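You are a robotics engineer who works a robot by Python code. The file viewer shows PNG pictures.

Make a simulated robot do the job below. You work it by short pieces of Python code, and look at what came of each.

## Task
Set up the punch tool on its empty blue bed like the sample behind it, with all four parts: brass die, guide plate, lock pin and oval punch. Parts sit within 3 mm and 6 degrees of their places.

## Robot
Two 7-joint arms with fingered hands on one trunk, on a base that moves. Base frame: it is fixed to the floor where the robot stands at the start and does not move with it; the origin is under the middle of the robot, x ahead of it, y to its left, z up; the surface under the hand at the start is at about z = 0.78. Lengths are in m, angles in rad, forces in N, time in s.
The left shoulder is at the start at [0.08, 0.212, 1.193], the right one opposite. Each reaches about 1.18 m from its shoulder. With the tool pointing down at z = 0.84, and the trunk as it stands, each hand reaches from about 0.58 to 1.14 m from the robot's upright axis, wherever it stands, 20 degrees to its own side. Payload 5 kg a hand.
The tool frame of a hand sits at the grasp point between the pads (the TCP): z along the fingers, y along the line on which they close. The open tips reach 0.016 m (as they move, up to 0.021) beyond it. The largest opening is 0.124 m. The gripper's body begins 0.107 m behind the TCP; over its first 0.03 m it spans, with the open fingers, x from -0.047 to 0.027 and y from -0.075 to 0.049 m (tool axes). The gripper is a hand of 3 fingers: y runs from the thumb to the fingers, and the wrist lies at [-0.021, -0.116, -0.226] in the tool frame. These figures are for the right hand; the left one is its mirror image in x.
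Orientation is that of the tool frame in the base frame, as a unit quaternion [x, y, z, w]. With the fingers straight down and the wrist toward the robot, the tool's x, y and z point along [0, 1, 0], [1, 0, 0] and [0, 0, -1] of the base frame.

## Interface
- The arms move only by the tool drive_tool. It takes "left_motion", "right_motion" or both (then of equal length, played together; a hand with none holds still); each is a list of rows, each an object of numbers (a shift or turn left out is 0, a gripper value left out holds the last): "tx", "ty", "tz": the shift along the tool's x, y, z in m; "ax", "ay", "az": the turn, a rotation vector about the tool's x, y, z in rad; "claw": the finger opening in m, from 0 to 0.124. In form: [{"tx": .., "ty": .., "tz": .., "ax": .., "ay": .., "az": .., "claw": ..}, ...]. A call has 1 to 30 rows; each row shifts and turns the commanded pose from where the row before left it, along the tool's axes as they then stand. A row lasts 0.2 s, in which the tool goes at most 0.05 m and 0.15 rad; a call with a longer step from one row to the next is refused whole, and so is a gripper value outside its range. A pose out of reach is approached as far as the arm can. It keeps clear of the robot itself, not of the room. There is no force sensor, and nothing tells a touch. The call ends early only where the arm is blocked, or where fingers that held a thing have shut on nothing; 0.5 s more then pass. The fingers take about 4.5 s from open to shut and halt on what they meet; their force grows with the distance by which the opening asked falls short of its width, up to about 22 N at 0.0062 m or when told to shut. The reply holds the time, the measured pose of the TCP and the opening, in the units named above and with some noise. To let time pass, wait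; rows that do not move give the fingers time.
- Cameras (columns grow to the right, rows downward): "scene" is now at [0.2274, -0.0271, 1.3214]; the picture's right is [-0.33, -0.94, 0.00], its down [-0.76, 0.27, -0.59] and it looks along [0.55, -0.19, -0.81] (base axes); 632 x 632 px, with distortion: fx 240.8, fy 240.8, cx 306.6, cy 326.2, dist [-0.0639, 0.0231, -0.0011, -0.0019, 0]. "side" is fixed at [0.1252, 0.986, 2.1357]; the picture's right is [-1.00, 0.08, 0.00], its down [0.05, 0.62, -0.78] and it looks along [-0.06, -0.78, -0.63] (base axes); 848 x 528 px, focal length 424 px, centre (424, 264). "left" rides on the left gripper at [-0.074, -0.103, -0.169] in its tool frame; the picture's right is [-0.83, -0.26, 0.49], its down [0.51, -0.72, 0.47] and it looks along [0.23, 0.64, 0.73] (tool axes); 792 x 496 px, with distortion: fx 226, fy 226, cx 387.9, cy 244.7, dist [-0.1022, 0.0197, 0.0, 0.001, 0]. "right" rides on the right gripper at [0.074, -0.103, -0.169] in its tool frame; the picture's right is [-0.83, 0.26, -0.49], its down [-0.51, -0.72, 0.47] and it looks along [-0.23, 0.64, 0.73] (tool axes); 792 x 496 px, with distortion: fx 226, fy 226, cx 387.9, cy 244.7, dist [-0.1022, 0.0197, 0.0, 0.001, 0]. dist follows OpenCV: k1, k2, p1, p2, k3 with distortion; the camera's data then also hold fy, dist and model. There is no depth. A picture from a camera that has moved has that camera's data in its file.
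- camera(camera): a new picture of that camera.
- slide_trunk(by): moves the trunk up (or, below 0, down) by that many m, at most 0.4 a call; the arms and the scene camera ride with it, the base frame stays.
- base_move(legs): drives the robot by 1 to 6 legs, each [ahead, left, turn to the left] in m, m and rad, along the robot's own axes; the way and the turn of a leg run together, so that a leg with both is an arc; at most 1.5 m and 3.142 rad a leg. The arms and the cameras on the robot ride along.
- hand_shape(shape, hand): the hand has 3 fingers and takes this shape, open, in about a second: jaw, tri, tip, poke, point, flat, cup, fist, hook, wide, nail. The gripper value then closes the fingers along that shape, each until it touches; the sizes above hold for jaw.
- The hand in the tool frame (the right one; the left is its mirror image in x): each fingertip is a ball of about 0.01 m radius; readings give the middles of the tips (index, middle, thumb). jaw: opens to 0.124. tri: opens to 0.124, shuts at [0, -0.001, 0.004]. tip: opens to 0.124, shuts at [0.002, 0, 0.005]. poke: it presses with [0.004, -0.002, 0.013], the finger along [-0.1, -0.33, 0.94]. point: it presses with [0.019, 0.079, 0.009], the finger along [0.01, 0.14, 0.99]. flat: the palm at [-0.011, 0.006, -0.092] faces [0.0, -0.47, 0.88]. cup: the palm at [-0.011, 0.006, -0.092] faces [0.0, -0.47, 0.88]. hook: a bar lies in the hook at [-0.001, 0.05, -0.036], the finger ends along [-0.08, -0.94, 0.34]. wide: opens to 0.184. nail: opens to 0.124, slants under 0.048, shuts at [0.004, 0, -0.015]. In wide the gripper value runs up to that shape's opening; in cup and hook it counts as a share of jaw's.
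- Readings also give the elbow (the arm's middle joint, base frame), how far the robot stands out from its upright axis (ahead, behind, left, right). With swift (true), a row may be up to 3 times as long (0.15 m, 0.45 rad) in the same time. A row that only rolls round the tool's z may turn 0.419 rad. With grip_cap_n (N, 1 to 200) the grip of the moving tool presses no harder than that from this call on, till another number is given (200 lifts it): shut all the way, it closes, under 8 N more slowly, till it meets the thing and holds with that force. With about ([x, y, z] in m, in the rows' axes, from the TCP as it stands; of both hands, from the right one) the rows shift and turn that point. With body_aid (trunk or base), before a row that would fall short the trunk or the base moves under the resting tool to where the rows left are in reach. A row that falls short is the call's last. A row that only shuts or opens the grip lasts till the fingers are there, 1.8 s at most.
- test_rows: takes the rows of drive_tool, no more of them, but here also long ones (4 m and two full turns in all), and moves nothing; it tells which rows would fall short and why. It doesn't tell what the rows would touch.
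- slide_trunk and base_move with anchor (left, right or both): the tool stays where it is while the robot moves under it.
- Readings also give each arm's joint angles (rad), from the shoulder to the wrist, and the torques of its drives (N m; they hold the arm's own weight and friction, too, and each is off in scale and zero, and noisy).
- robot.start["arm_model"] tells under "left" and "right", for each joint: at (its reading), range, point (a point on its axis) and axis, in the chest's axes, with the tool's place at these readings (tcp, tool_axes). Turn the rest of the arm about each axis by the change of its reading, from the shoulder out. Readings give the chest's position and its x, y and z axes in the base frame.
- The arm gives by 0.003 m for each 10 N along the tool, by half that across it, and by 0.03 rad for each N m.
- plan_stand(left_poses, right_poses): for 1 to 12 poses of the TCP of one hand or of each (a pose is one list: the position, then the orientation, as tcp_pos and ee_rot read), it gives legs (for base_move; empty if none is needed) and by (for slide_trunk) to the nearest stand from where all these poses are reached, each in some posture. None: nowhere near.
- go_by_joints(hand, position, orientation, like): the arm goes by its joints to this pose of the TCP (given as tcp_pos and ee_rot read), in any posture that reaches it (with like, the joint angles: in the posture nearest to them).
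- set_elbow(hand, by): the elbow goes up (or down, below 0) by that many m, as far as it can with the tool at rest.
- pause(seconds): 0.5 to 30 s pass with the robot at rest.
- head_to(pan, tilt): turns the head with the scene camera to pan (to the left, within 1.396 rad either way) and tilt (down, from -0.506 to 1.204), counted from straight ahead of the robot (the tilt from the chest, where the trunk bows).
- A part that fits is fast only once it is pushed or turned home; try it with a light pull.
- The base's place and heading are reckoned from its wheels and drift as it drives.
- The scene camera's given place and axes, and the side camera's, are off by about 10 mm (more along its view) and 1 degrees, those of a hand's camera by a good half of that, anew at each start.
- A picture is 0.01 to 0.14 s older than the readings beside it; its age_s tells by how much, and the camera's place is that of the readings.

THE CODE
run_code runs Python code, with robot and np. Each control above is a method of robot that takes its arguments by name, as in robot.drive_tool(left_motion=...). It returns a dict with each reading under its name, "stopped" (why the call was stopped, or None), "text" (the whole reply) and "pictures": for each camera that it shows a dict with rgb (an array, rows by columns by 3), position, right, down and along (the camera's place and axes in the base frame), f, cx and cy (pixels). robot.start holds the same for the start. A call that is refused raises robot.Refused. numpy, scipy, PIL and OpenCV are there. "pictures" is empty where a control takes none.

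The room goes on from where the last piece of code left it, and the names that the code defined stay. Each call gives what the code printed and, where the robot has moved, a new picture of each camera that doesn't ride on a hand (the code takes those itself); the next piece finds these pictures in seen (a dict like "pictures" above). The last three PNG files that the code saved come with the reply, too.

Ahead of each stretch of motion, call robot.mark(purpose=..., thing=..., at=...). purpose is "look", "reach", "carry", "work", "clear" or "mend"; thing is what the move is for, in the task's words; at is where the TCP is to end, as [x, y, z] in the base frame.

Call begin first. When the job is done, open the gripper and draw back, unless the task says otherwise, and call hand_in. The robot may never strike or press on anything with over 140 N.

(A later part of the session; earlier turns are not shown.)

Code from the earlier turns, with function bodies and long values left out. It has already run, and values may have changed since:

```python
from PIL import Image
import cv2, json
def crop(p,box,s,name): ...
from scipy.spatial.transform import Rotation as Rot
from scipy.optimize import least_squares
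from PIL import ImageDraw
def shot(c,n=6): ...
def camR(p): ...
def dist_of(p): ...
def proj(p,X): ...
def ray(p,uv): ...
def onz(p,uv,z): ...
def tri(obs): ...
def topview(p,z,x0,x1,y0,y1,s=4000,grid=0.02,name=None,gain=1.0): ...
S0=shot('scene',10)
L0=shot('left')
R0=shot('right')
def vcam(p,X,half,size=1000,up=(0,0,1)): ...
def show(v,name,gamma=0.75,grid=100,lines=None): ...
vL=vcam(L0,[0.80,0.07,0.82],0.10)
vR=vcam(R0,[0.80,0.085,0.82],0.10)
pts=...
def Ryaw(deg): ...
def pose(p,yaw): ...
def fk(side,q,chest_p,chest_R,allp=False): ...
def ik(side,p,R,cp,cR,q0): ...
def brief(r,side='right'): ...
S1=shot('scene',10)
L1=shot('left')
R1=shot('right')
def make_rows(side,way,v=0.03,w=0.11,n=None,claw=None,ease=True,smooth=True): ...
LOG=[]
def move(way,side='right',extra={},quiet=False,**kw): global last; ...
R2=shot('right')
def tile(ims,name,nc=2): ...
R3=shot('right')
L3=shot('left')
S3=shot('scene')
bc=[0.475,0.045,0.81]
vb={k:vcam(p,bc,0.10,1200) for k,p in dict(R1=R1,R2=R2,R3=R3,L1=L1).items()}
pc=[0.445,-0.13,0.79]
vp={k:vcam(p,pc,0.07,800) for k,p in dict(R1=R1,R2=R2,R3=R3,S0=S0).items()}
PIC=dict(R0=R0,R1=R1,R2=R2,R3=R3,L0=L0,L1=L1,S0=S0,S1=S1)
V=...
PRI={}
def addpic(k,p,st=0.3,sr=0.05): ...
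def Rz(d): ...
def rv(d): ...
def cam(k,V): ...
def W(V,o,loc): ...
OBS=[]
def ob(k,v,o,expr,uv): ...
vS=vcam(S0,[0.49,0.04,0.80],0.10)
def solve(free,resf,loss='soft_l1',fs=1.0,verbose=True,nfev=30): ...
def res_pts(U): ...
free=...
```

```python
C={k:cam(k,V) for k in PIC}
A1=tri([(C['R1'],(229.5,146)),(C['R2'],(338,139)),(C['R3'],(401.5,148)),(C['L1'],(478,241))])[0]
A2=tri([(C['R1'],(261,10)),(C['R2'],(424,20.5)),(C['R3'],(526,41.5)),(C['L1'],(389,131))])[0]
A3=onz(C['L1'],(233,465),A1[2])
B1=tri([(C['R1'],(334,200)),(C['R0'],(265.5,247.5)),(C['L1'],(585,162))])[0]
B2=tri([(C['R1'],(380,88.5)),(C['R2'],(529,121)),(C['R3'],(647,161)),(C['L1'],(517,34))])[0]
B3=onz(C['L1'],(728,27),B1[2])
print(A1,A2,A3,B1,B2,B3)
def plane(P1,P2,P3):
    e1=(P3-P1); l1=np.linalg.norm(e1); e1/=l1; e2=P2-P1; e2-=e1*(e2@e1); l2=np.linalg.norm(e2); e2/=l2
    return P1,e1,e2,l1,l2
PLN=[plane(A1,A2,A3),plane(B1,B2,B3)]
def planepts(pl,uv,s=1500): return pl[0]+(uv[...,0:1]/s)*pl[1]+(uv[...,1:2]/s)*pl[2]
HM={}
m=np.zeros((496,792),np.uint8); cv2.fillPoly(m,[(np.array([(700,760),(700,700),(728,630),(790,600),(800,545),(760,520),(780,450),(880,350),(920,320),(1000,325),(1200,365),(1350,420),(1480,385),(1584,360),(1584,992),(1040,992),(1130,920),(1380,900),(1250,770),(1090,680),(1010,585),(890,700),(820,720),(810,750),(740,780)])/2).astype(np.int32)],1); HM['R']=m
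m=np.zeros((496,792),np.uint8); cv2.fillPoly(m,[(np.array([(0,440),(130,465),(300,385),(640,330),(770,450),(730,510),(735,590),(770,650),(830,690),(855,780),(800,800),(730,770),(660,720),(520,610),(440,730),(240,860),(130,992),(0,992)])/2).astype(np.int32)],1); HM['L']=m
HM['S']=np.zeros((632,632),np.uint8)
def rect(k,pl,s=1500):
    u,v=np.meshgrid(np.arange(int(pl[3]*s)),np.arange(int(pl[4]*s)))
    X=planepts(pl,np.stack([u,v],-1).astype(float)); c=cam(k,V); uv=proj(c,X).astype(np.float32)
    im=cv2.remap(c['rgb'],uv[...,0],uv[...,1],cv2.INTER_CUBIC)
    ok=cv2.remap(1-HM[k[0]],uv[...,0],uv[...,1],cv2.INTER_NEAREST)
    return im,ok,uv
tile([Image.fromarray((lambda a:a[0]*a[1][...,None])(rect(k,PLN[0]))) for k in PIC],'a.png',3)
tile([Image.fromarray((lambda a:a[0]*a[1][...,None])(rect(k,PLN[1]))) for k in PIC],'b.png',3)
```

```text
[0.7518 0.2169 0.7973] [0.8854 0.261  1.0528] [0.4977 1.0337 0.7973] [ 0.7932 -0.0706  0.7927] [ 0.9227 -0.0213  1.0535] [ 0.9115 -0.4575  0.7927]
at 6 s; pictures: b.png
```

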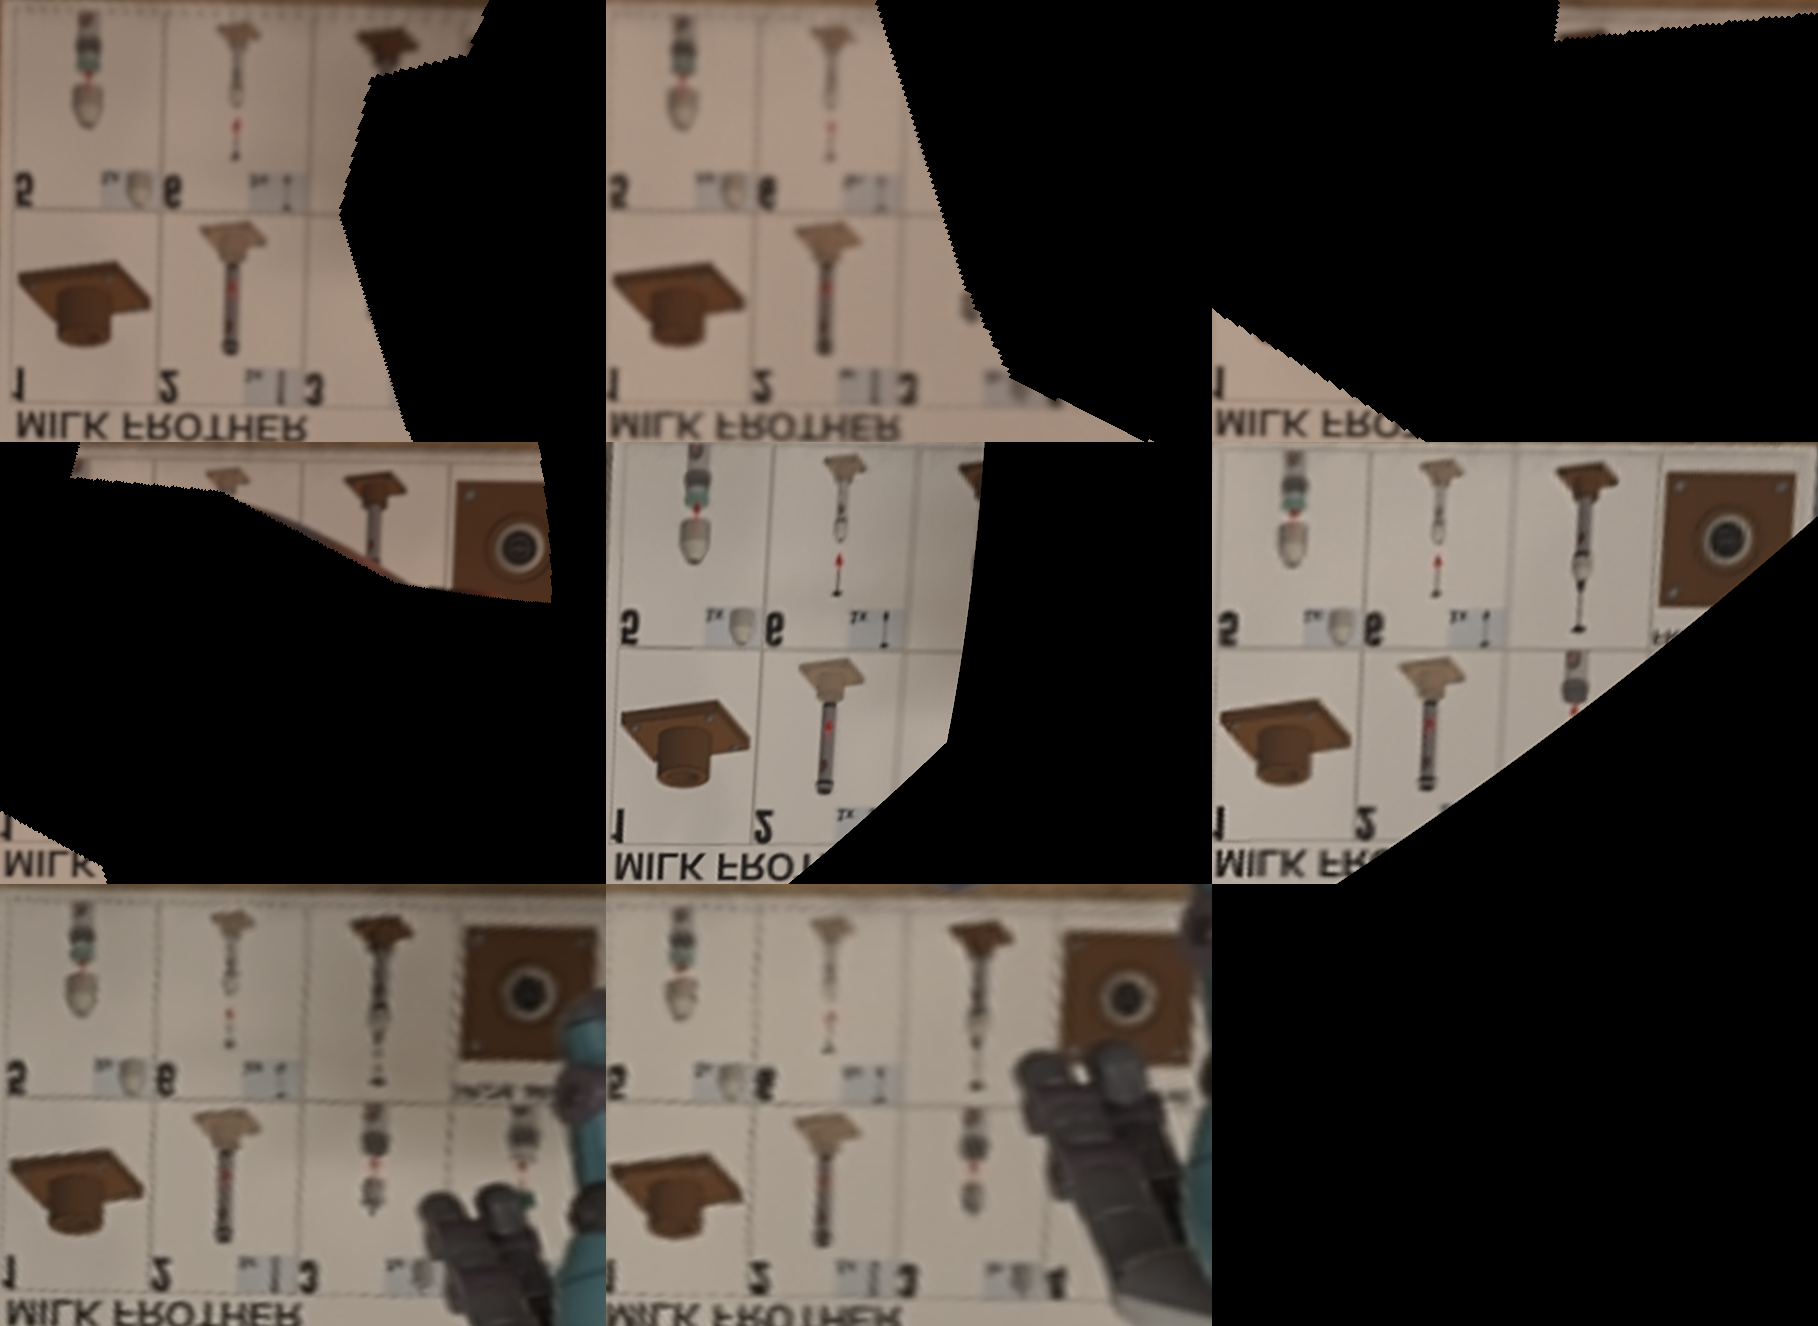

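```python
from scipy.ndimage import map_coordinates, gaussian_filter
A3=onz(C['L0'],(340,489),A1[2]); print(A3)
PLN[0]=plane(A1,A2,A3)
FEAT=[]  # (plane idx, template, centre uv, {pic:raw uv})
def prep(im):
    g=im.astype(np.float32).mean(2); return gaussian_filter(g,2.5)
HW=20
def track(k,pi,rad=22,only=None):
    im,ok,uv=rect(k,PLN[pi]); g=prep(im); n=0
    gp=np.pad(g,rad+HW+1,mode='edge')
    for F in FEAT:
        if F[0]!=pi: continue
        u,v=F[2]; o=rad+HW+1
        win=gp[v+o-HW-rad:v+o+HW+rad+1,u+o-HW-rad:u+o+HW+rad+1]
        sc=cv2.matchTemplate(win,F[1],cv2.TM_CCOEFF_NORMED); j,i=np.unravel_index(np.argmax(sc),sc.shape)
        F[3].pop(k,None)
        if sc[j,i]<0.9 or min(i,j)==0 or max(i,j)==2*rad: continue
        H=np.array([[sc[j,i+1]-2*sc[j,i]+sc[j,i-1],(sc[j+1,i+1]-sc[j+1,i-1]-sc[j-1,i+1]+sc[j-1,i-1])/4],[0,sc[j+1,i]-2*sc[j,i]+sc[j-1,i]]]); H[1,0]=H[0,1]
        d=-np.linalg.solve(H,[(sc[j,i+1]-sc[j,i-1])/2,(sc[j+1,i]-sc[j-1,i])/2])
        if abs(d).max()>1.5: continue
        uu,vv=u+i-rad+d[0],v+j-rad+d[1]; a,b=int(uu),int(vv)
        if a<HW-6 or b<HW-6 or a>g.shape[1]-HW+6 or b>g.shape[0]-HW+6 or ok[max(b-HW,0):b+HW,max(a-HW,0):a+HW].min()==0: continue
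        F[3][k]=proj(cam(k,V),planepts(PLN[pi],np.array([uu,vv]))); n+=1
    return n
for pi,refs in [(0,['L0','R1','R3']),(1,['L1','R0'])]:
    for k in refs:
        im,ok,uv=rect(k,PLN[pi]); g=prep(im)
        okk=cv2.erode(ok,np.ones((2*HW+7,2*HW+7),np.uint8)); okk[:HW+1]=0; okk[-HW-1:]=0; okk[:,:HW+1]=0; okk[:,-HW-1:]=0
        for F in FEAT:
            if F[0]==pi: cv2.circle(okk,F[2],25,0,-1)
        cs=cv2.goodFeaturesToTrack(g,70,0.04,25,mask=okk,blockSize=21)
        if cs is None: continue
        for u,v in cs[:,0].astype(int):
            t=g[v-HW:v+HW+1,u-HW:u+HW+1].copy()
            if t.std()>10: FEAT.append((pi,t,(int(u),int(v)),{}))
print(len(FEAT),{k:(track(k,0),track(k,1)) for k in PIC})
def und(p,uv):
    q=dict(p,position=np.zeros(3),right=[1,0,0],down=[0,1,0],along=[0,0,1]); return ray(q,uv)
def prep_feat(keys):
    global FD
    FF=[F for F in FEAT if sum(k in F[3] for k in keys)>=3]; FD={'n':len(FF),'k':{},'FF':FF}
    for k in keys:
        idx=[i for i,F in enumerate(FF) if k in F[3]]
        if idx:
            uv=np.array([FF[i][3][k] for i in idx]); FD['k'][k]=(np.array(idx),uv,und(PIC[k],uv),und(PIC[k],uv-[1,0])-und(PIC[k],uv),und(PIC[k],uv-[0,1])-und(PIC[k],uv))
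def res_feat(U,sig=0.2,ret=False):
    A=np.zeros((FD['n'],3,3)); b=np.zeros((FD['n'],3)); Cc={}
    for k,(idx,uv,d0,du,dv) in FD['k'].items():
        c=Cc[k]=cam(k,U); d=(d0+du*U[f'c{k[0]}u']+dv*U[f'c{k[0]}v'])@np.array([c['right'],c['down'],c['along']]); d/=np.linalg.norm(d,axis=1,keepdims=True)
        M=(np.eye(3)-d[:,:,None]*d[:,None,:])/(d0[:,2]**2)[:,None,None]; A[idx]+=M; b[idx]+=M@c['position']
    X=np.linalg.solve(A,b[...,None])[...,0]
    rs={k:(proj(Cc[k],X[v[0]])-v[1]) for k,v in FD['k'].items()}
    if ret: return X,rs
    return np.concatenate([x.ravel() for x in rs.values()])/sig
prep_feat(list(PIC))
s=solve(free+[k for k in V if k[0]=='e'],lambda U:np.r_[res_pts(U),res_feat(U)],fs=2)
X,rs=res_feat(V,ret=True)
for k in rs: print(k,len(rs[k]),np.median(abs(rs[k]))*1.48,np.round([V[f'e{k}_{i}'] for i in range(6)],2))
```

```text
[0.6286 0.617  0.7973]
139 {'R0': (14, 40), 'R1': (50, 37), 'R2': (59, 3), 'R3': (69, 7), 'L0': (71, 32), 'L1': (38, 41), 'S0': (51, 50), 'S1': (75, 44)}
rms 0.4814904036726524 1635
zt 787.92±4.12; bx 408.20±0.77; by 23.50±0.69; byaw 17.30±0.32; sx 729.29±1.35; sy 60.46±2.00; syaw 17.35±0.35; L 148.32±0.46; Wo 54.24±0.19; Wi 36.30±0.18; Wg 46.79±0.81; hf 18.12±0.66; hl 31.77±0.90; hw 38.96±0.75; ht 49.45±0.59; ul 74.05±0.27; up 113.41±0.49; uh 81.46±0.38; px 395.28±1.03; py -129.64±0.74; pyaw -0.76±0.33; PL 96.33±0.51; PW 43.50±0.23; pt 6.94±1.17; po 70.51±0.45; ph 39.07±0.35; h0 4.56±0.31; h1 16.52±0.27; hW 19.65±0.17; hh 26.27±1.29; ox 0.37±0.73; oy 1.92±1.27; oyaw 0.12±0.04; mR0 1.67±2.08; mR1 4.04±2.01; mR2 -1.59±3.00; mR3 0.46±0.16; mR4 -0.28±0.16; mR5 -0.51±0.23; cRu -0.42±0.16; cRv -0.43±0.21; mL0 -1.55±2.19; mL1 -1.29±2.48; mL2 5.12±3.05; mL3 -0.29±0.17; mL4 0.44±0.16; mL5 -0.00±0.23; cLu -0.35±0.29; cLv -0.84±0.27; mS0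 2.26±2.25; mS1 -8.09±2.71; mS2 -8.77±3.37; mS3 -0.78±0.09; mS4 -0.41±0.20; mS5 -0.26±0.25; cSu -0.33±0.26; cSv -0.34±0.27
R0 54 0.0718465864745167 [-0.09  0.1  -0.2   0.01 -0.07  0.03]
R1 87 0.05103544043816839 [ 0.06  0.11  0.1   0.    0.05 -0.03]
R2 62 0.050589577894256194 [ 0.13 -0.36  0.3   0.03  0.01 -0.02]
R3 76 0.05136547978988403 [-0.1   0.16 -0.2  -0.04  0.02  0.01]
L0 83 0.08593892962970529 [-0.05 -0.14  0.04  0.01  0.02 -0.03]
L1 77 0.05215912831876949 [ 0.05  0.14 -0.03 -0.01 -0.01  0.03]
S0 99 0.05415602566493931 [ 0.   -0.05  0.08 -0.01 -0.    0.01]
S1 113 0.0499232471445481 [ 0.    0.05 -0.09  0.    0.   -0.01]
at 6 s; pictures: none, as the robot has not moved
```

```python
for c in 'RLS':
    for k in 'uv': V[f'c{c}{k}']=-0.5
V.update(kx=642,ky=48,kH=38,nx=621,ny=37,nz=57,qx=664,qy=60,qz=68,cz=50,dx=570,dy=-76)
C={k:cam(k,V) for k in PIC}
def fixv(v,k): 
    return lambda uv: proj(v['src'],v['position']+ray(v,uv))
hl=fixv(vcam(L0,[0.655,0.045,0.82],0.07),0); hr=fixv(vcam(R0,[0.66,0.055,0.82],0.07),0); hs=fixv(vcam(S0,[0.66,0.045,0.82],0.07),0)
TT={}
for n,(a,b) in dict(pin=((668,292),(368,595)),punch=((420,488),(602,318)),farR=((100,598),(912,408)),farL=((417,897),(592,180)),nearL=((953,363),(60,680))).items():
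    TT[n],e=tri([(C['L0'],hl(a)),(C['R0'],hr(b))]); print(n,TT[n],e)
print(tri([(C['R1'],(291.5,261.5)),(C['R2'],(353,286)),(C['L1'],(711.5,226.5))]))
ctr=(TT['farR']+TT['nearL'])/2*1000; d=TT['farL']-TT['nearL']
V.update(kx=ctr[0],ky=ctr[1],kH=ctr[2]-V['zt'],kyaw=np.degrees(np.arctan2(d[1],d[0])),kL=np.linalg.norm(d)*500,kW=np.linalg.norm(TT['farL']-TT['farR'])*500,
 nx=TT['pin'][0]*1000,ny=TT['pin'][1]*1000,nz=TT['pin'][2]*1000-V['zt'],nyaw=0,qx=TT['punch'][0]*1000,qy=TT['punch'][1]*1000,qz=TT['punch'][2]*1000-V['zt'],qyaw=0)
# curves
CUR={}
def line(o,a,b): CUR[f'{o}:{a}|{b}']=(o,'l',compile(f'(({a}),({b}))','','eval'))
def ell(o,e): CUR[f'{o}:E{e}']=(o,'e',compile(f'({e})','','eval'))
for o in 'bs':
    for s_ in ['','-']:
        line(o,f'ul,{s_}Wo,ht',f'L,{s_}Wo,ht'); line(o,f'ul,{s_}Wi,ht',f'L,{s_}Wi,ht'); line(o,f'L,{s_}Wo,ht',f'L,{s_}Wi,ht')
        line(o,f'0,{s_}Wo,hw',f'ul,{s_}Wo,hw'); line(o,f'0,{s_}Wo,0',f'L,{s_}Wo,0'); line(o,f'0,{s_}Wo,0',f'0,{s_}Wo,hw'); line(o,f'L,{s_}Wo,0',f'L,{s_}Wo,ht')
        if o=='b':
            line(o,f'0,{s_}Wi,hl',f'ul,{s_}Wi,hl'); line(o,f'0,{s_}Wi,hf',f'L,{s_}Wi,hf'); line(o,f'L,{s_}Wi,hf',f'L,{s_}Wi,ht')
    line(o,'0,Wo,0','0,-Wo,0'); line(o,'0,Wi,hf','0,-Wi,hf')
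line('b','L,Wi,hf','L,-Wi,hf')
for s_ in ['','-']:
    line('p',f'0,{s_}PW,pt',f'PL,{s_}PW,pt'); line('p',f'h0,{s_}hW,hh',f'h1,{s_}hW,hh')
    line('k',f'-kL,{s_}kW,kH',f'kL,{s_}kW,kH'); line('k',f'{s_}kL,kW,kH',f'{s_}kL,-kW,kH'); line('k',f'-kL,{s_}kW,0',f'kL,{s_}kW,0'); line('k',f'{s_}kL,kW,0',f'{s_}kL,-kW,0')
line('p','0,PW,pt','0,-PW,pt'); line('p','PL,PW,pt','PL,-PW,pt'); line('p','PL,PW,0','PL,-PW,0'); line('p','h0,hW,hh','h0,-hW,hh'); line('p','h1,hW,hh','h1,-hW,hh'); line('p','h1,hW,pt','h1,-hW,pt')
ell('p','po,0,pt,ob,oa'); ell('p','ph,0,pt,rp,rp')
ell('d','0,0,dh,db,da'); ell('d','0,0,0,db,da'); ell('n','0,0,nz,nr,nr'); ell('n','0,0,kH,nr,nr'); ell('q','0,0,qz,qr,qr'); ell('q','0,0,kH,cr,cr')
def cpts(name,U,t):
    o,ty,e=CUR[name]; g=eval(e,{},U)
    if ty=='l': loc=np.array(g[0])*(1-t[:,None])+np.array(g[1])*t[:,None]
    else: loc=np.stack([g[0]+g[3]*np.cos(2*np.pi*t),g[1]+g[4]*np.sin(2*np.pi*t),g[2]+0*t],1)
    return W(U,o,loc)
SOL=[]
for o in 'bs':
    SOL+=[(o,'b','0,L,-Wo,Wo,0,hf'),(o,'b','0,L,Wi,Wo,0,hl'),(o,'b','0,L,-Wo,-Wi,0,hl'),(o,'b','0,L,Wg,Wo,0,hw'),(o,'b','0,L,-Wo,-Wg,0,hw'),(o,'b','ul,L,Wi,Wo,0,ht'),(o,'b','ul,L,-Wo,-Wi,0,ht')]
SOL+=[('p','b','0,PL,-PW,PW,0,pt'),('p','b','h0,h1,-hW,hW,0,hh'),('k','b','-kL,kL,-kW,kW,0,kH'),('d','c','db,da,0,dh'),('n','c','nr,nr,0,nz'),('q','c','qr,qr,0,qz'),('q','c','cr,cr,0,cz')]
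def toloc(U,o,X): return (np.asarray(X)*1000-np.array([U[o+'x'],U[o+'y'],U['zt']]))@Rz(U[o+'yaw'])
def visible(X,c,objs):
    d=c['position']-X; d/=np.linalg.norm(d,axis=1,keepdims=True)
    Q=X[:,None]+d[:,None]*np.r_[np.arange(0.3,5,0.3),np.arange(5,120,0.7)][None,:,None]/1000; vis=np.ones(len(X),bool)
    for o,ty,e in SOL:
        if o not in objs: continue
        g=eval(e,{},V); l=toloc(V,o,Q); m=0.01
        if ty=='b': ins=(l[...,0]>g[0]+m)&(l[...,0]<g[1]-m)&(l[...,1]>g[2]+m)&(l[...,1]<g[3]-m)&(l[...,2]>g[4]+m)&(l[...,2]<g[5]-m)
        else: ins=((l[...,0]/(g[0]-m))**2+(l[...,1]/(g[1]-m))**2<1)&(l[...,2]>g[2]+m)&(l[...,2]<g[3]-m)
        vis&=~ins.any(1)
    return vis
EDG={}
def find_edges(k,objs,rng=2.0,step=2.5,sep=2.5,thr=2.5,occ=None,mask=None,names=None):
    c=cam(k,V); img=c['rgb'].astype(float); items=[]
    for name,(o,ty,e) in CUR.items():
        if o not in objs or (names and not names(name)): continue
        uv=proj(c,cpts(name,V,np.linspace(0,1,30)))
        if (uv<-5000).any(): continue
        ln=np.linalg.norm(np.diff(uv,axis=0),axis=1).sum()
        if ln>2000: continue
        n=int(ln/step)
        if n<3: continue
        t=(np.arange(n)+0.5)/n
        if ty=='l': t=t[1:-1]
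        X=cpts(name,V,t); uv=proj(c,X); tg=proj(c,cpts(name,V,t+1e-4))-uv; tg/=np.linalg.norm(tg,axis=1,keepdims=True); nr=np.stack([-tg[:,1],tg[:,0]],1)
        ok=visible(X,c,occ or objs)&(uv[:,0]>4)&(uv[:,0]<img.shape[1]-5)&(uv[:,1]>4)&(uv[:,1]<img.shape[0]-5)
        mk=HM[k[0]] if mask is None else mask
        ok[ok]&=mk[uv[ok,1].astype(int),uv[ok,0].astype(int)]==0
        if ok.any(): items.append((name,t[ok],uv[ok],nr[ok]))
    out=[]
    for i,(name,t,uv,nr) in enumerate(items):
        ok=np.ones(len(t),bool)
        if len(items)>1:
            oth=np.concatenate([it[2] for j,it in enumerate(items) if j!=i]); ok=np.linalg.norm(uv[:,None]-oth[None],axis=2).min(1)>sep
        ss=np.arange(-rng-0.5,rng+0.51,0.1); Q=uv[:,None]+nr[:,None]*ss[None,:,None]
        pr=np.stack([map_coordinates(img[...,ch],[Q[...,1],Q[...,0]],order=3,mode='nearest') for ch in range(3)],-1)
        g=np.linalg.norm(pr[:,10:]-pr[:,:-10],axis=2); sm=ss[5:-5]; j=g.argmax(1)
        ok&=(j>0)&(j<len(sm)-1)&(g.max(1)>thr)
        if ok.any(): out.append((name,t[ok],(uv+nr*sm[j][:,None])[ok],nr[ok]))
    EDG[k]=out; return sum(len(x[1]) for x in out)
def res_edge(U,keys=None,sig=0.5):
    out=[]
    for k in (keys or EDG):
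        if not EDG[k]: continue
        X=np.concatenate([cpts(n,U,t) for n,t,uv,nr in EDG[k]]); uv=np.concatenate([x[2] for x in EDG[k]]); nr=np.concatenate([x[3] for x in EDG[k]])
        out.append(((proj(cam(k,U),X)-uv)*nr).sum(1)/sig)
    return np.concatenate(out)
def overlay(k,X,half,objs,size=800,name=None,gamma=0.65,dots=True,extra=None,up=(0,0,1),hid=False):
    c=cam(k,V); v=vcam(c,X,half,size,up); im=show(v,None,gamma,lines=extra); d=ImageDraw.Draw(im,'RGBA')
    for n,(o,ty,e) in CUR.items():
        if o in objs:
            P_=cpts(n,V,np.linspace(0,1,61)); vis=visible(P_,c,objs); uv=proj(v,P_)
            for i in range(60):
                if vis[i] and vis[i+1]: d.line([tuple(uv[i]),tuple(uv[i+1])],fill=(0,255,255,170))
                elif hid and i%2: d.line([tuple(uv[i]),tuple(uv[i+1])],fill=(0,255,255,90))
    if dots:
        for n,t,uv,nr in EDG.get(k,[]):
            for q in proj(v,c['position']+ray(c,uv)): d.ellipse([q[0]-1.5,q[1]-1.5,q[0]+1.5,q[1]+1.5],fill=(255,0,0,255))
    if name: im.save(name)
    return im
OB='bspkdnq'
print({k:find_edges(k,OB) for k in PIC})
free='zt bx by byaw sx sy syaw L Wo Wi hf hl hw ht ul up uh px py pyaw PL PW pt po ph oa ob rp h0 h1 hW hh dx dy dyaw da db dh kx ky kyaw kL kW kH nx ny nz nr qx qy qz qr cr ox oy oyaw'.split()+[k for k in V if k[0] in 'me']
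import time; t0=time.time()
s=solve(free,lambda U:np.r_[res_pts(U),res_feat(U,0.12),res_edge(U)],fs=1.5,nfev=8,verbose=False)
print({k:find_edges(k,OB,1.2) for k in PIC})
s=solve(free,lambda U:np.r_[res_pts(U),res_feat(U,0.12),res_edge(U)],fs=1.0,nfev=12)
print(time.time()-t0)
for k in PIC: print(k,np.median(abs(res_edge(V,[k],1)))*1.48,np.round([V[f'e{k}_{i}'] for i in range(6)],2))
tile([overlay(k,[0.50,-0.02,0.81],0.16,OB,900) for k in ['R2','R3','L1','S0']],'a.png')
```

```text
pin [0.6287 0.0351 0.8441] [array([0.0481, 0.0493]), array([ 0.0295, -0.0141])]
punch [0.6694 0.0583 0.8563] [array([0.2258, 0.3724]), array([ 0.2952, -0.1345])]
farR [0.7128 0.049  0.8247] [array([-0.0098, -0.0222]), array([-0.0178,  0.0096])]
farL [0.6831 0.101  0.8239] [array([-0.1347, -0.333 ]), array([-0.3063,  0.1258])]
nearL [0.5886 0.0474 0.8223] [array([1.2886, 1.1767]), array([ 0.5817, -0.2577])]
(array([ 0.5686, -0.0786,  0.8087]), [array([ 0.215 , -0.1185]), array([ 0.0872, -0.0953]), array([0.1957, 0.3993])])
{'R0': 666, 'R1': 451, 'R2': 652, 'R3': 775, 'L0': 481, 'L1': 754, 'S0': 244, 'S1': 183}
{'R0': 681, 'R1': 461, 'R2': 679, 'R3': 826, 'L0': 473, 'L1': 770, 'S0': 255, 'S1': 187}
rms 0.447406797609331 5984
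zt 786.54±4.02; bx 408.31±0.55; by 24.01±0.55; byaw 17.24±0.30; sx 730.07±0.87; sy 61.27±1.90; syaw 17.24±0.31; L 149.18±0.25; Wo 54.76±0.09; Wi 35.84±0.07; hf 19.97±0.13; hl 34.21±0.14; hw 40.35±0.13; ht 50.35±0.14; ul 74.69±0.20; up 114.18±0.46; uh 82.06±0.33; px 396.28±0.83; py -129.11±0.58; pyaw -0.79±0.30; PL 96.10±0.19; PW 43.56±0.08; pt 6.97±0.28; po 70.67±0.15; ph 38.95±0.12; oa 9.83±0.13; ob 5.96±0.10; rp 4.89±0.07; h0 4.51±0.09; h1 16.49±0.08; hW 19.66±0.09; hh 28.77±0.36; dx 570.06±0.73; dy -78.11±1.13; dyaw 49.46±1.20; da 18.61±0.14; db 13.75±0.11; dh 20.85±0.26; kx 651.31±0.75; ky 48.45±1.50; kyaw 29.38±0.31; kL 54.75±0.12; kW 29.93±0.06; kH 37.38±0.15; nx 629.24±0.71; ny 36.24±1.40; nz 56.54±0.26; nr 6.93±0.06; qx 670.37±0.80; qy 59.48±1.60; qz 68.27±0.25; qr 10.89±0.09; cr 12.45±0.13; ox 0.74±0.55; oy 2.03±1.20; oyaw 0.11±0.03; mR0 1.91±2.02; mR1 4.28±1.96; mR2 -0.55±2.95; mR3 0.57±0.15; mR4 -0.35±0.15; mR5 -0.43±0.22; mL0 -2.48±2.06; mL1 -1.84±2.39; mL2 5.09±3.02; mL3 -0.39±0.15; mL4 0.34±0.15; mL5 0.07±0.22; mS0 2.91±2.00; mS1 -8.56±2.47; mS2 -8.32±3.28; mS3 -0.79±0.05; mS4 -0.56±0.18; mS5 -0.21±0.25
23.019575595855713
R0 0.1743449263960709 [-0.14  0.2  -0.22  0.01 -0.1   0.04]
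R1 0.19180137795233954 [ 0.13  0.04  0.1  -0.03  0.01 -0.02]
R2 0.15345979854414427 [ 0.11 -0.41  0.34  0.04  0.02 -0.02]
R3 0.16743869561346683 [-0.1   0.19 -0.23 -0.03  0.07  0.  ]
L0 0.16500140849815934 [ 0.01 -0.11  0.21  0.01  0.02 -0.04]
L1 0.1650276719066306 [-0.01  0.11 -0.2  -0.02 -0.01  0.04]
S0 0.16716736815058553 [-0.01 -0.05  0.12 -0.01 -0.   -0.  ]
S1 0.1538007289020673 [ 0.01  0.05 -0.13  0.01  0.    0.  ]
at 6 s; pictures: a.png
```

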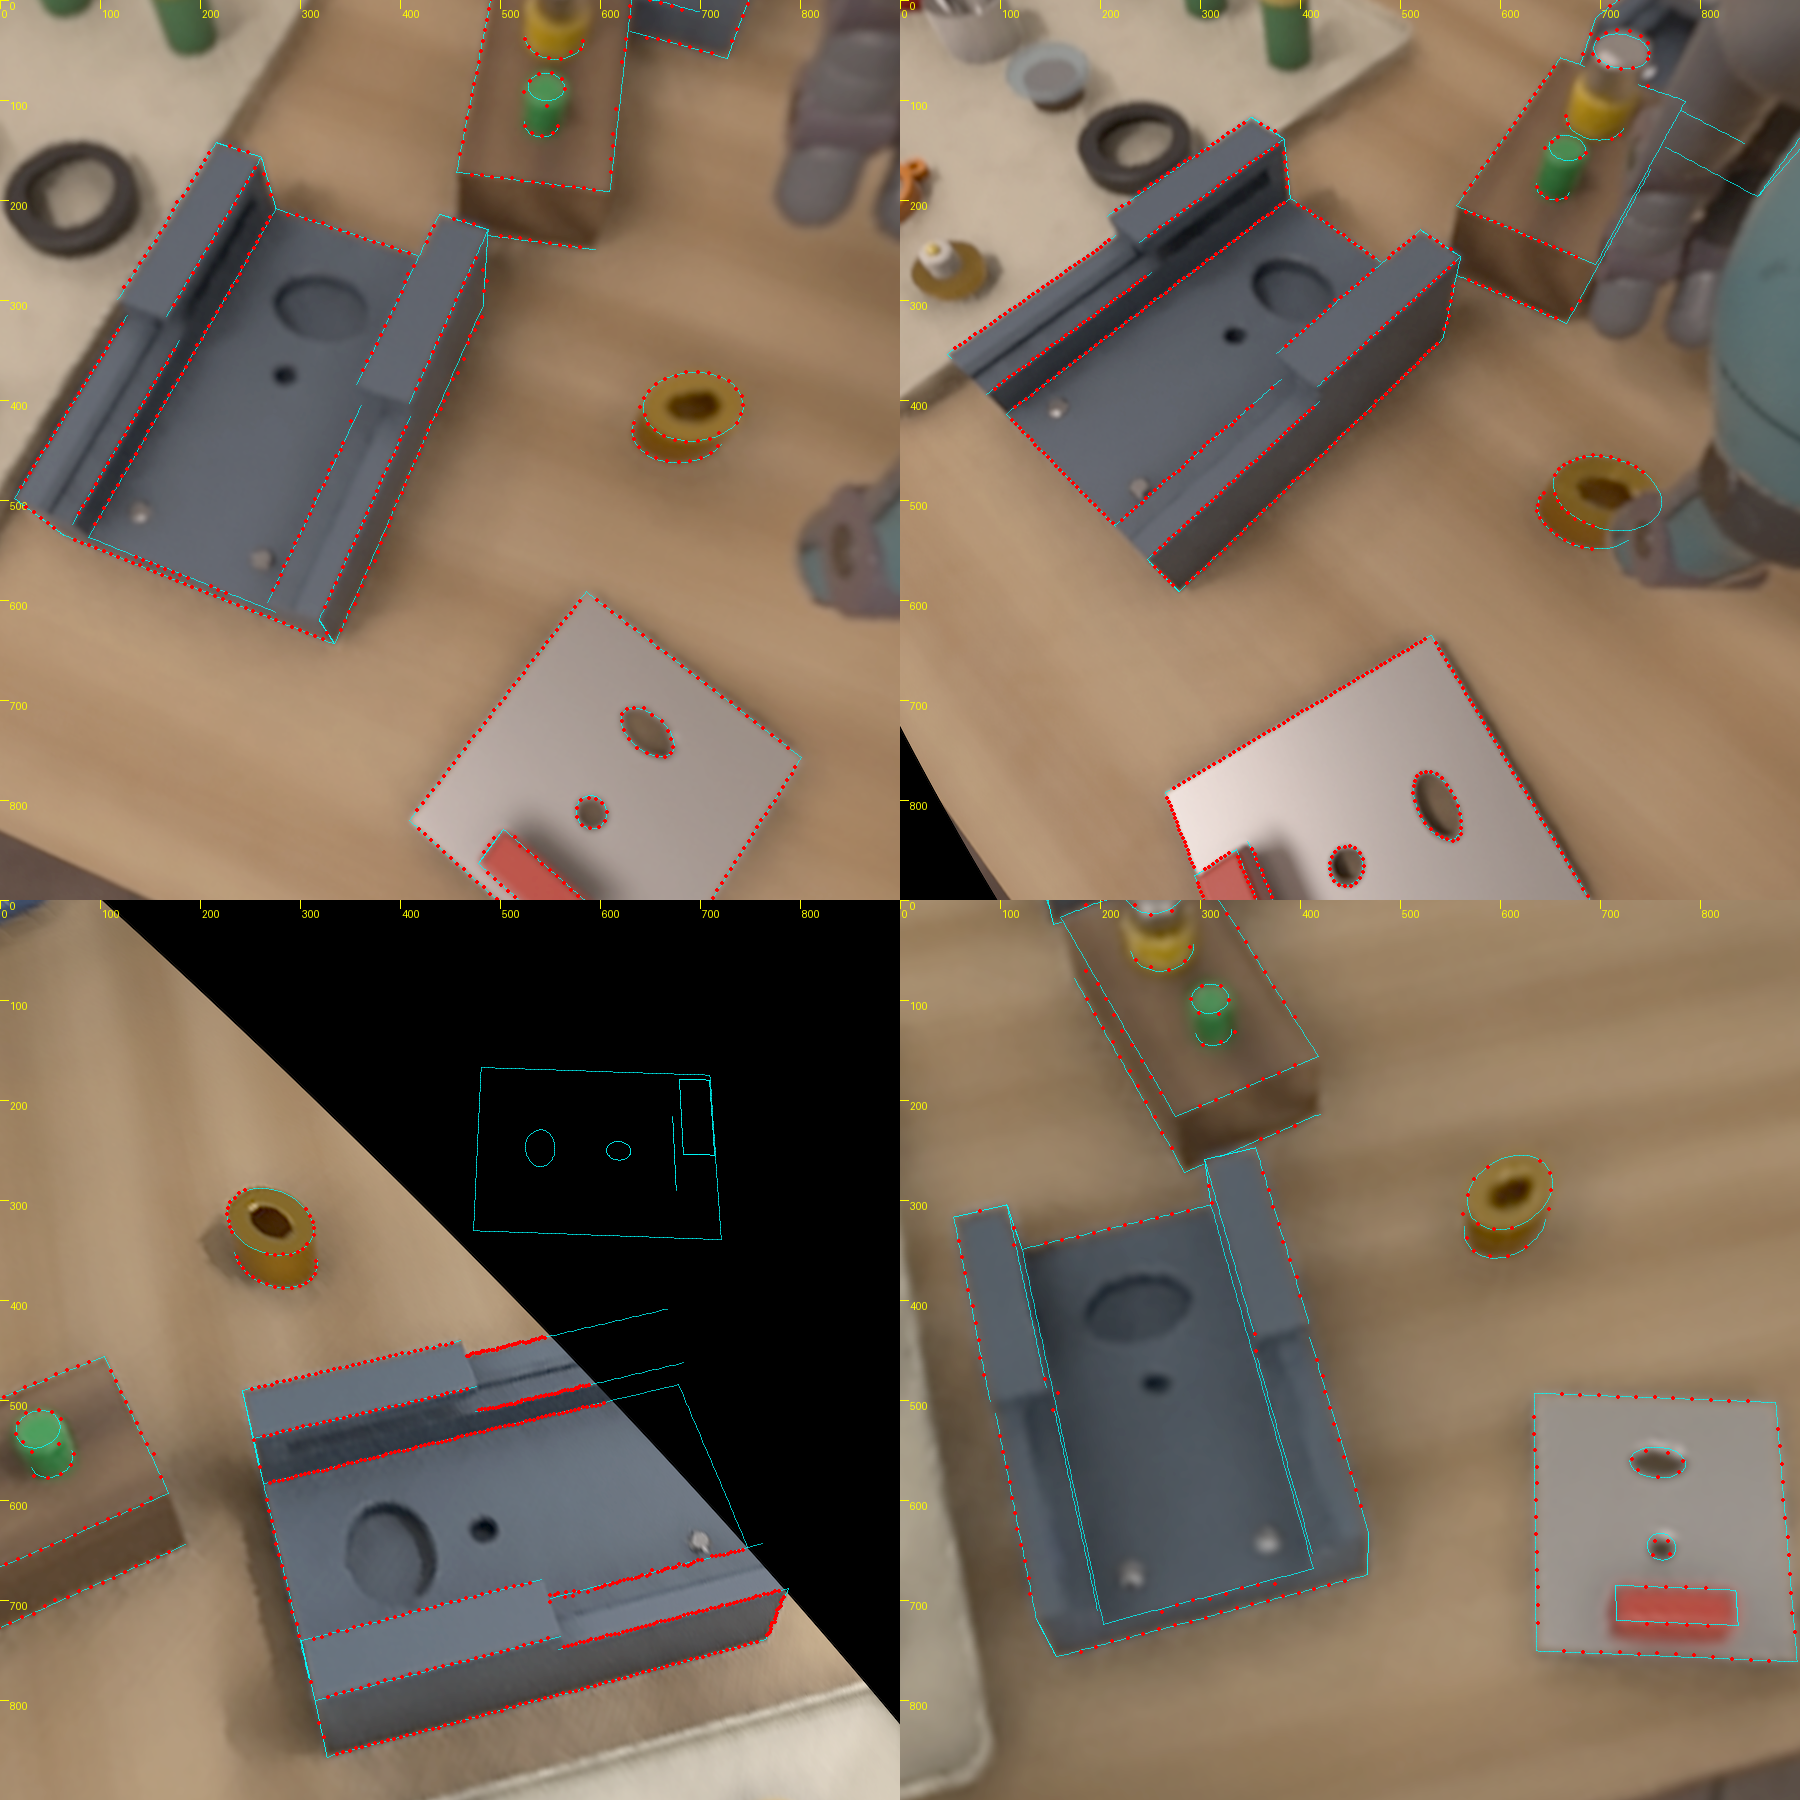

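```python
def tipsW(rd,side='right'):
    return np.array(rd[side+'_tcp_pos'])+np.array(rd[side+'_fingertips'])@Rot.from_quat(rd[side+'_ee_rot']).as_matrix().T
def ballring(c,X,r=0.01):
    a=X-c['position']; a/=np.linalg.norm(a); e1=np.cross(a,[0,0,1.]); e1/=np.linalg.norm(e1); e2=np.cross(a,e1); t=np.linspace(0,2*np.pi,40)[:,None]
    return X+r*(np.cos(t)*e1+np.sin(t)*e2)
addpic('L3',L3); addpic('S3',S3)
ims=[]
for k,rd,sd in [('R0',robot.start,'right'),('R2',LOG[0][3],'right'),('R3',LOG[1][3],'right'),('L3',LOG[1][3],'right'),('S3',LOG[1][3],'right'),('L3',LOG[1][3],'left')]:
    U=dict(V,ox=0,oy=0,oyaw=0); c=cam(k,U); T_=tipsW(rd,sd)
    v=vcam(c,np.array(rd[sd+'_tcp_pos']),0.095 if (k=='R0' or sd=='left') else 0.06,650)
    ims.append(show(v,None,0.6,lines=[ballring(c,x) for x in T_]+[[x] for x in T_]))
tile(ims,'a.png',3)
```

```text
at 6 s; pictures: a.png
```

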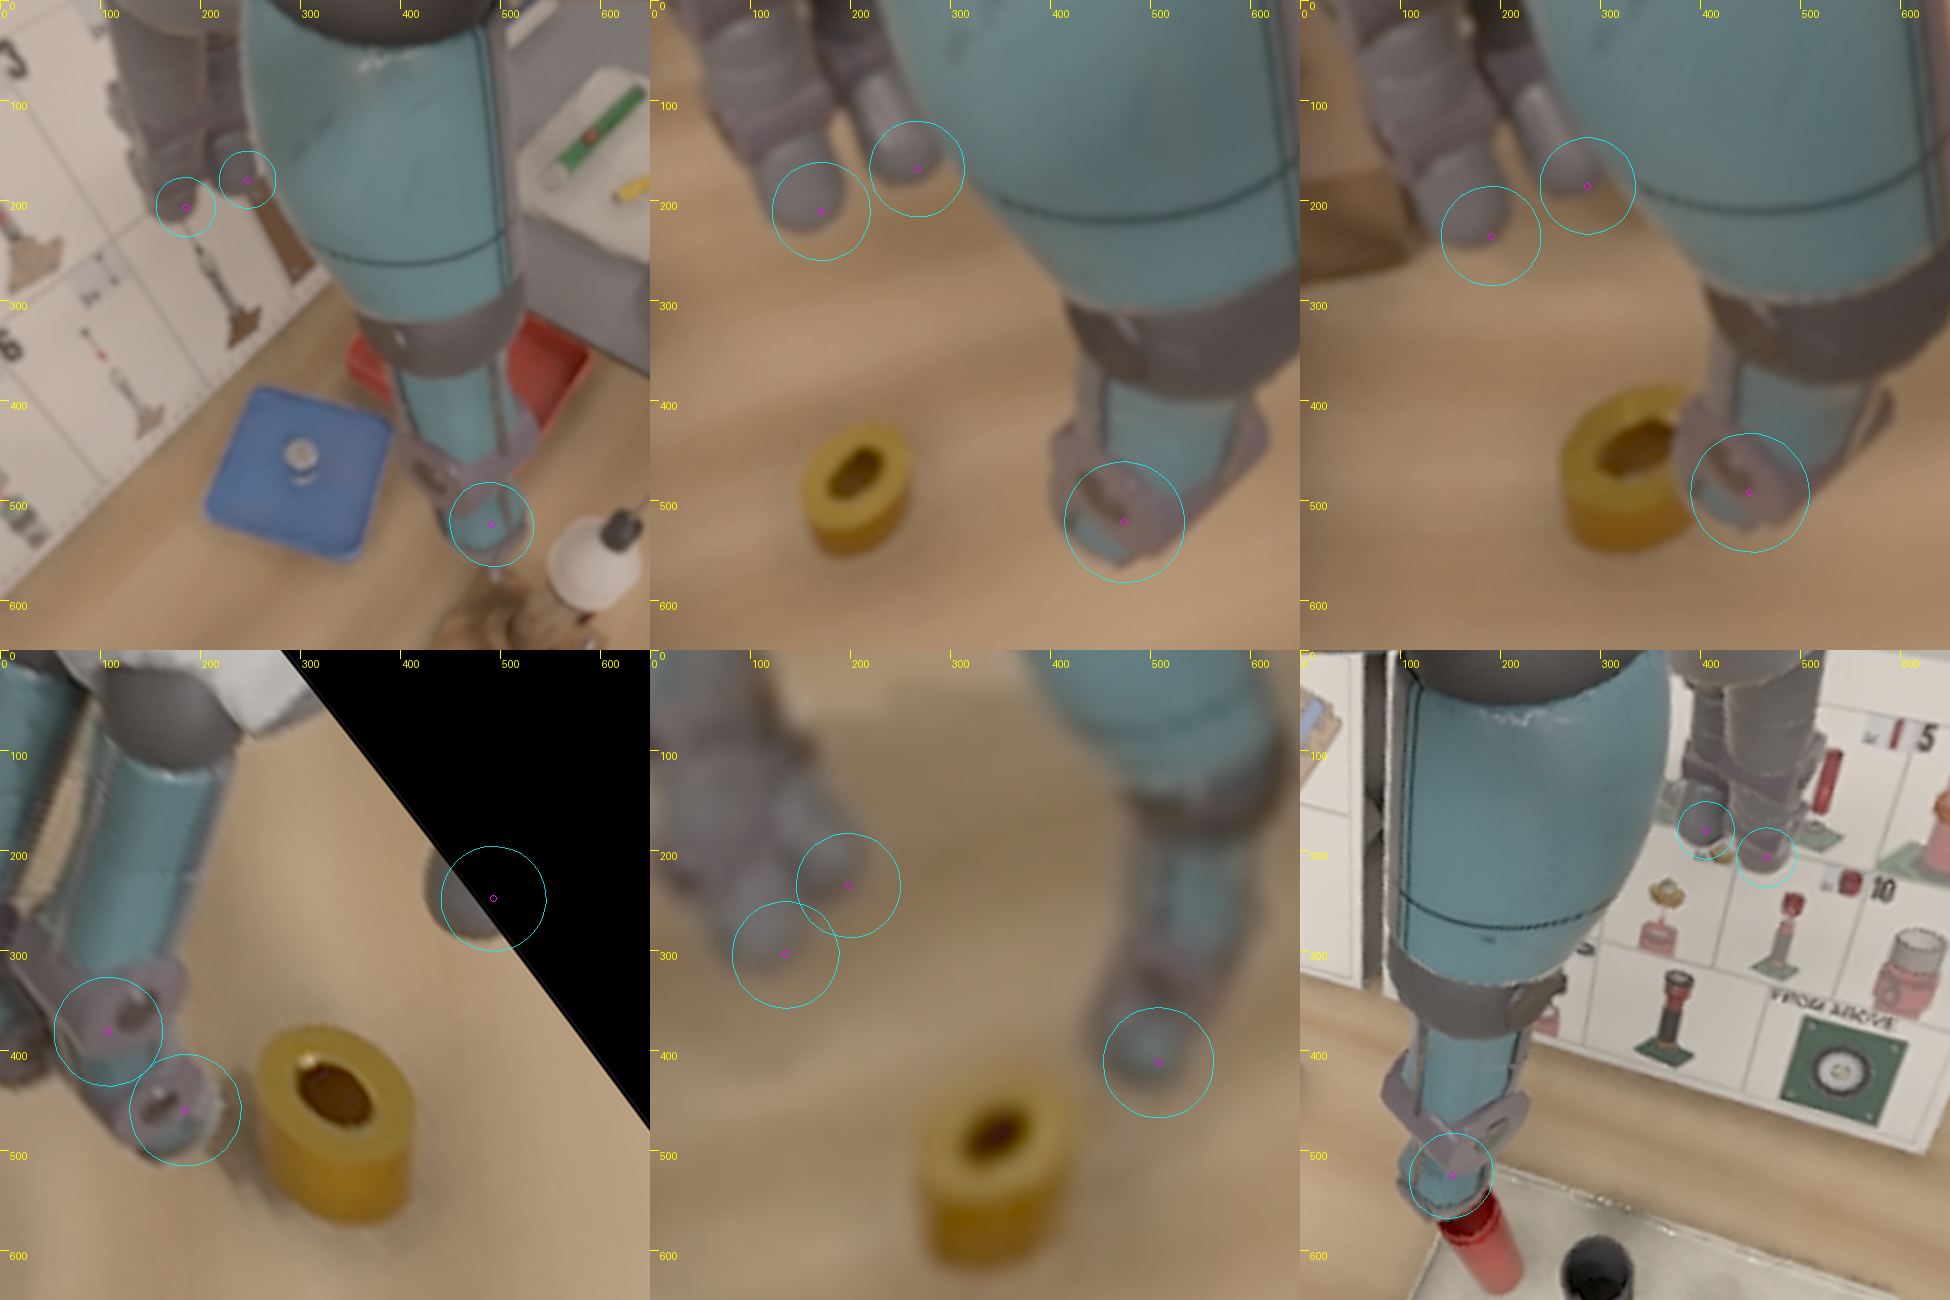

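```python
MN={}
Rn=Rot.from_matrix([Rot.from_quat(rd['right_ee_rot']).as_matrix().T@camR(p) for p,rd in [(R0,robot.start),(R2,LOG[0][3]),(R3,LOG[1][3])]]).mean().as_matrix()
print(Rn.T)
MN['R']=(np.array([0.074,-0.103,-0.169]),Rn)
Mx=np.diag([-1.,1,1]); MN['L']=(Mx@MN['R'][0],Mx@Rn@Mx); print(MN['L'][1].T, (Rot.from_quat(robot.start['left_ee_rot']).as_matrix().T@camR(L0)).T)
def tool(k,U):
    p=PIC[k]; m=np.array([U[f'e{k}_{i}'] for i in range(6)])
    R=p['R']@rv(m[3:]); t=p['position']+p['R']@m[:3]/1000
    if k[1:]=='0':
        Q=Rz(U['oyaw']); R=Q@R; t=Q@t+np.array([U['ox'],U['oy'],0])/1000
    Rt=R@MN[k[0]][1].T
    return t-Rt@MN[k[0]][0],Rt
ims=[]; VT={}
for k,kt,rd,sd,which in [('R0','R0',robot.start,'right',[0,1]),('R2','R2',LOG[0][3],'right',[0,1]),('R3','R3',LOG[1][3],'right',[0,1]),('L3','R3',LOG[1][3],'right',[2]),('S3','R3',LOG[1][3],'right',[0,1]),('L0','L0',robot.start,'left',[0,1]),('R0','R0',robot.start,'right',[2]),('L1','L1',robot.start,'left',[2]),('L3','R3',LOG[1][3],'right',[0])]:
    c=cam(k,V); t,Rt=tool(kt,V); T_=t+np.array(rd[sd+'_fingertips'])@Rt.T
    v=vcam(c,T_[which].mean(0),0.03,600); VT[len(ims)]=v
    ims.append(show(v,None,0.6,lines=[ballring(c,x,0.009) for x in T_]+[[x] for x in T_]))
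tile(ims,'a.png',3)
```

```text
[[-0.83    0.2616 -0.4926]
 [-0.5071 -0.7217  0.4712]
 [-0.2323  0.6409  0.7317]]
[[-0.83   -0.2616  0.4926]
 [ 0.5071 -0.7217  0.4712]
 [ 0.2323  0.6409  0.7317]] [[-0.831  -0.2591  0.4923]
 [ 0.5049 -0.7229  0.4717]
 [ 0.2337  0.6405  0.7316]]
at 6 s; pictures: a.png
```

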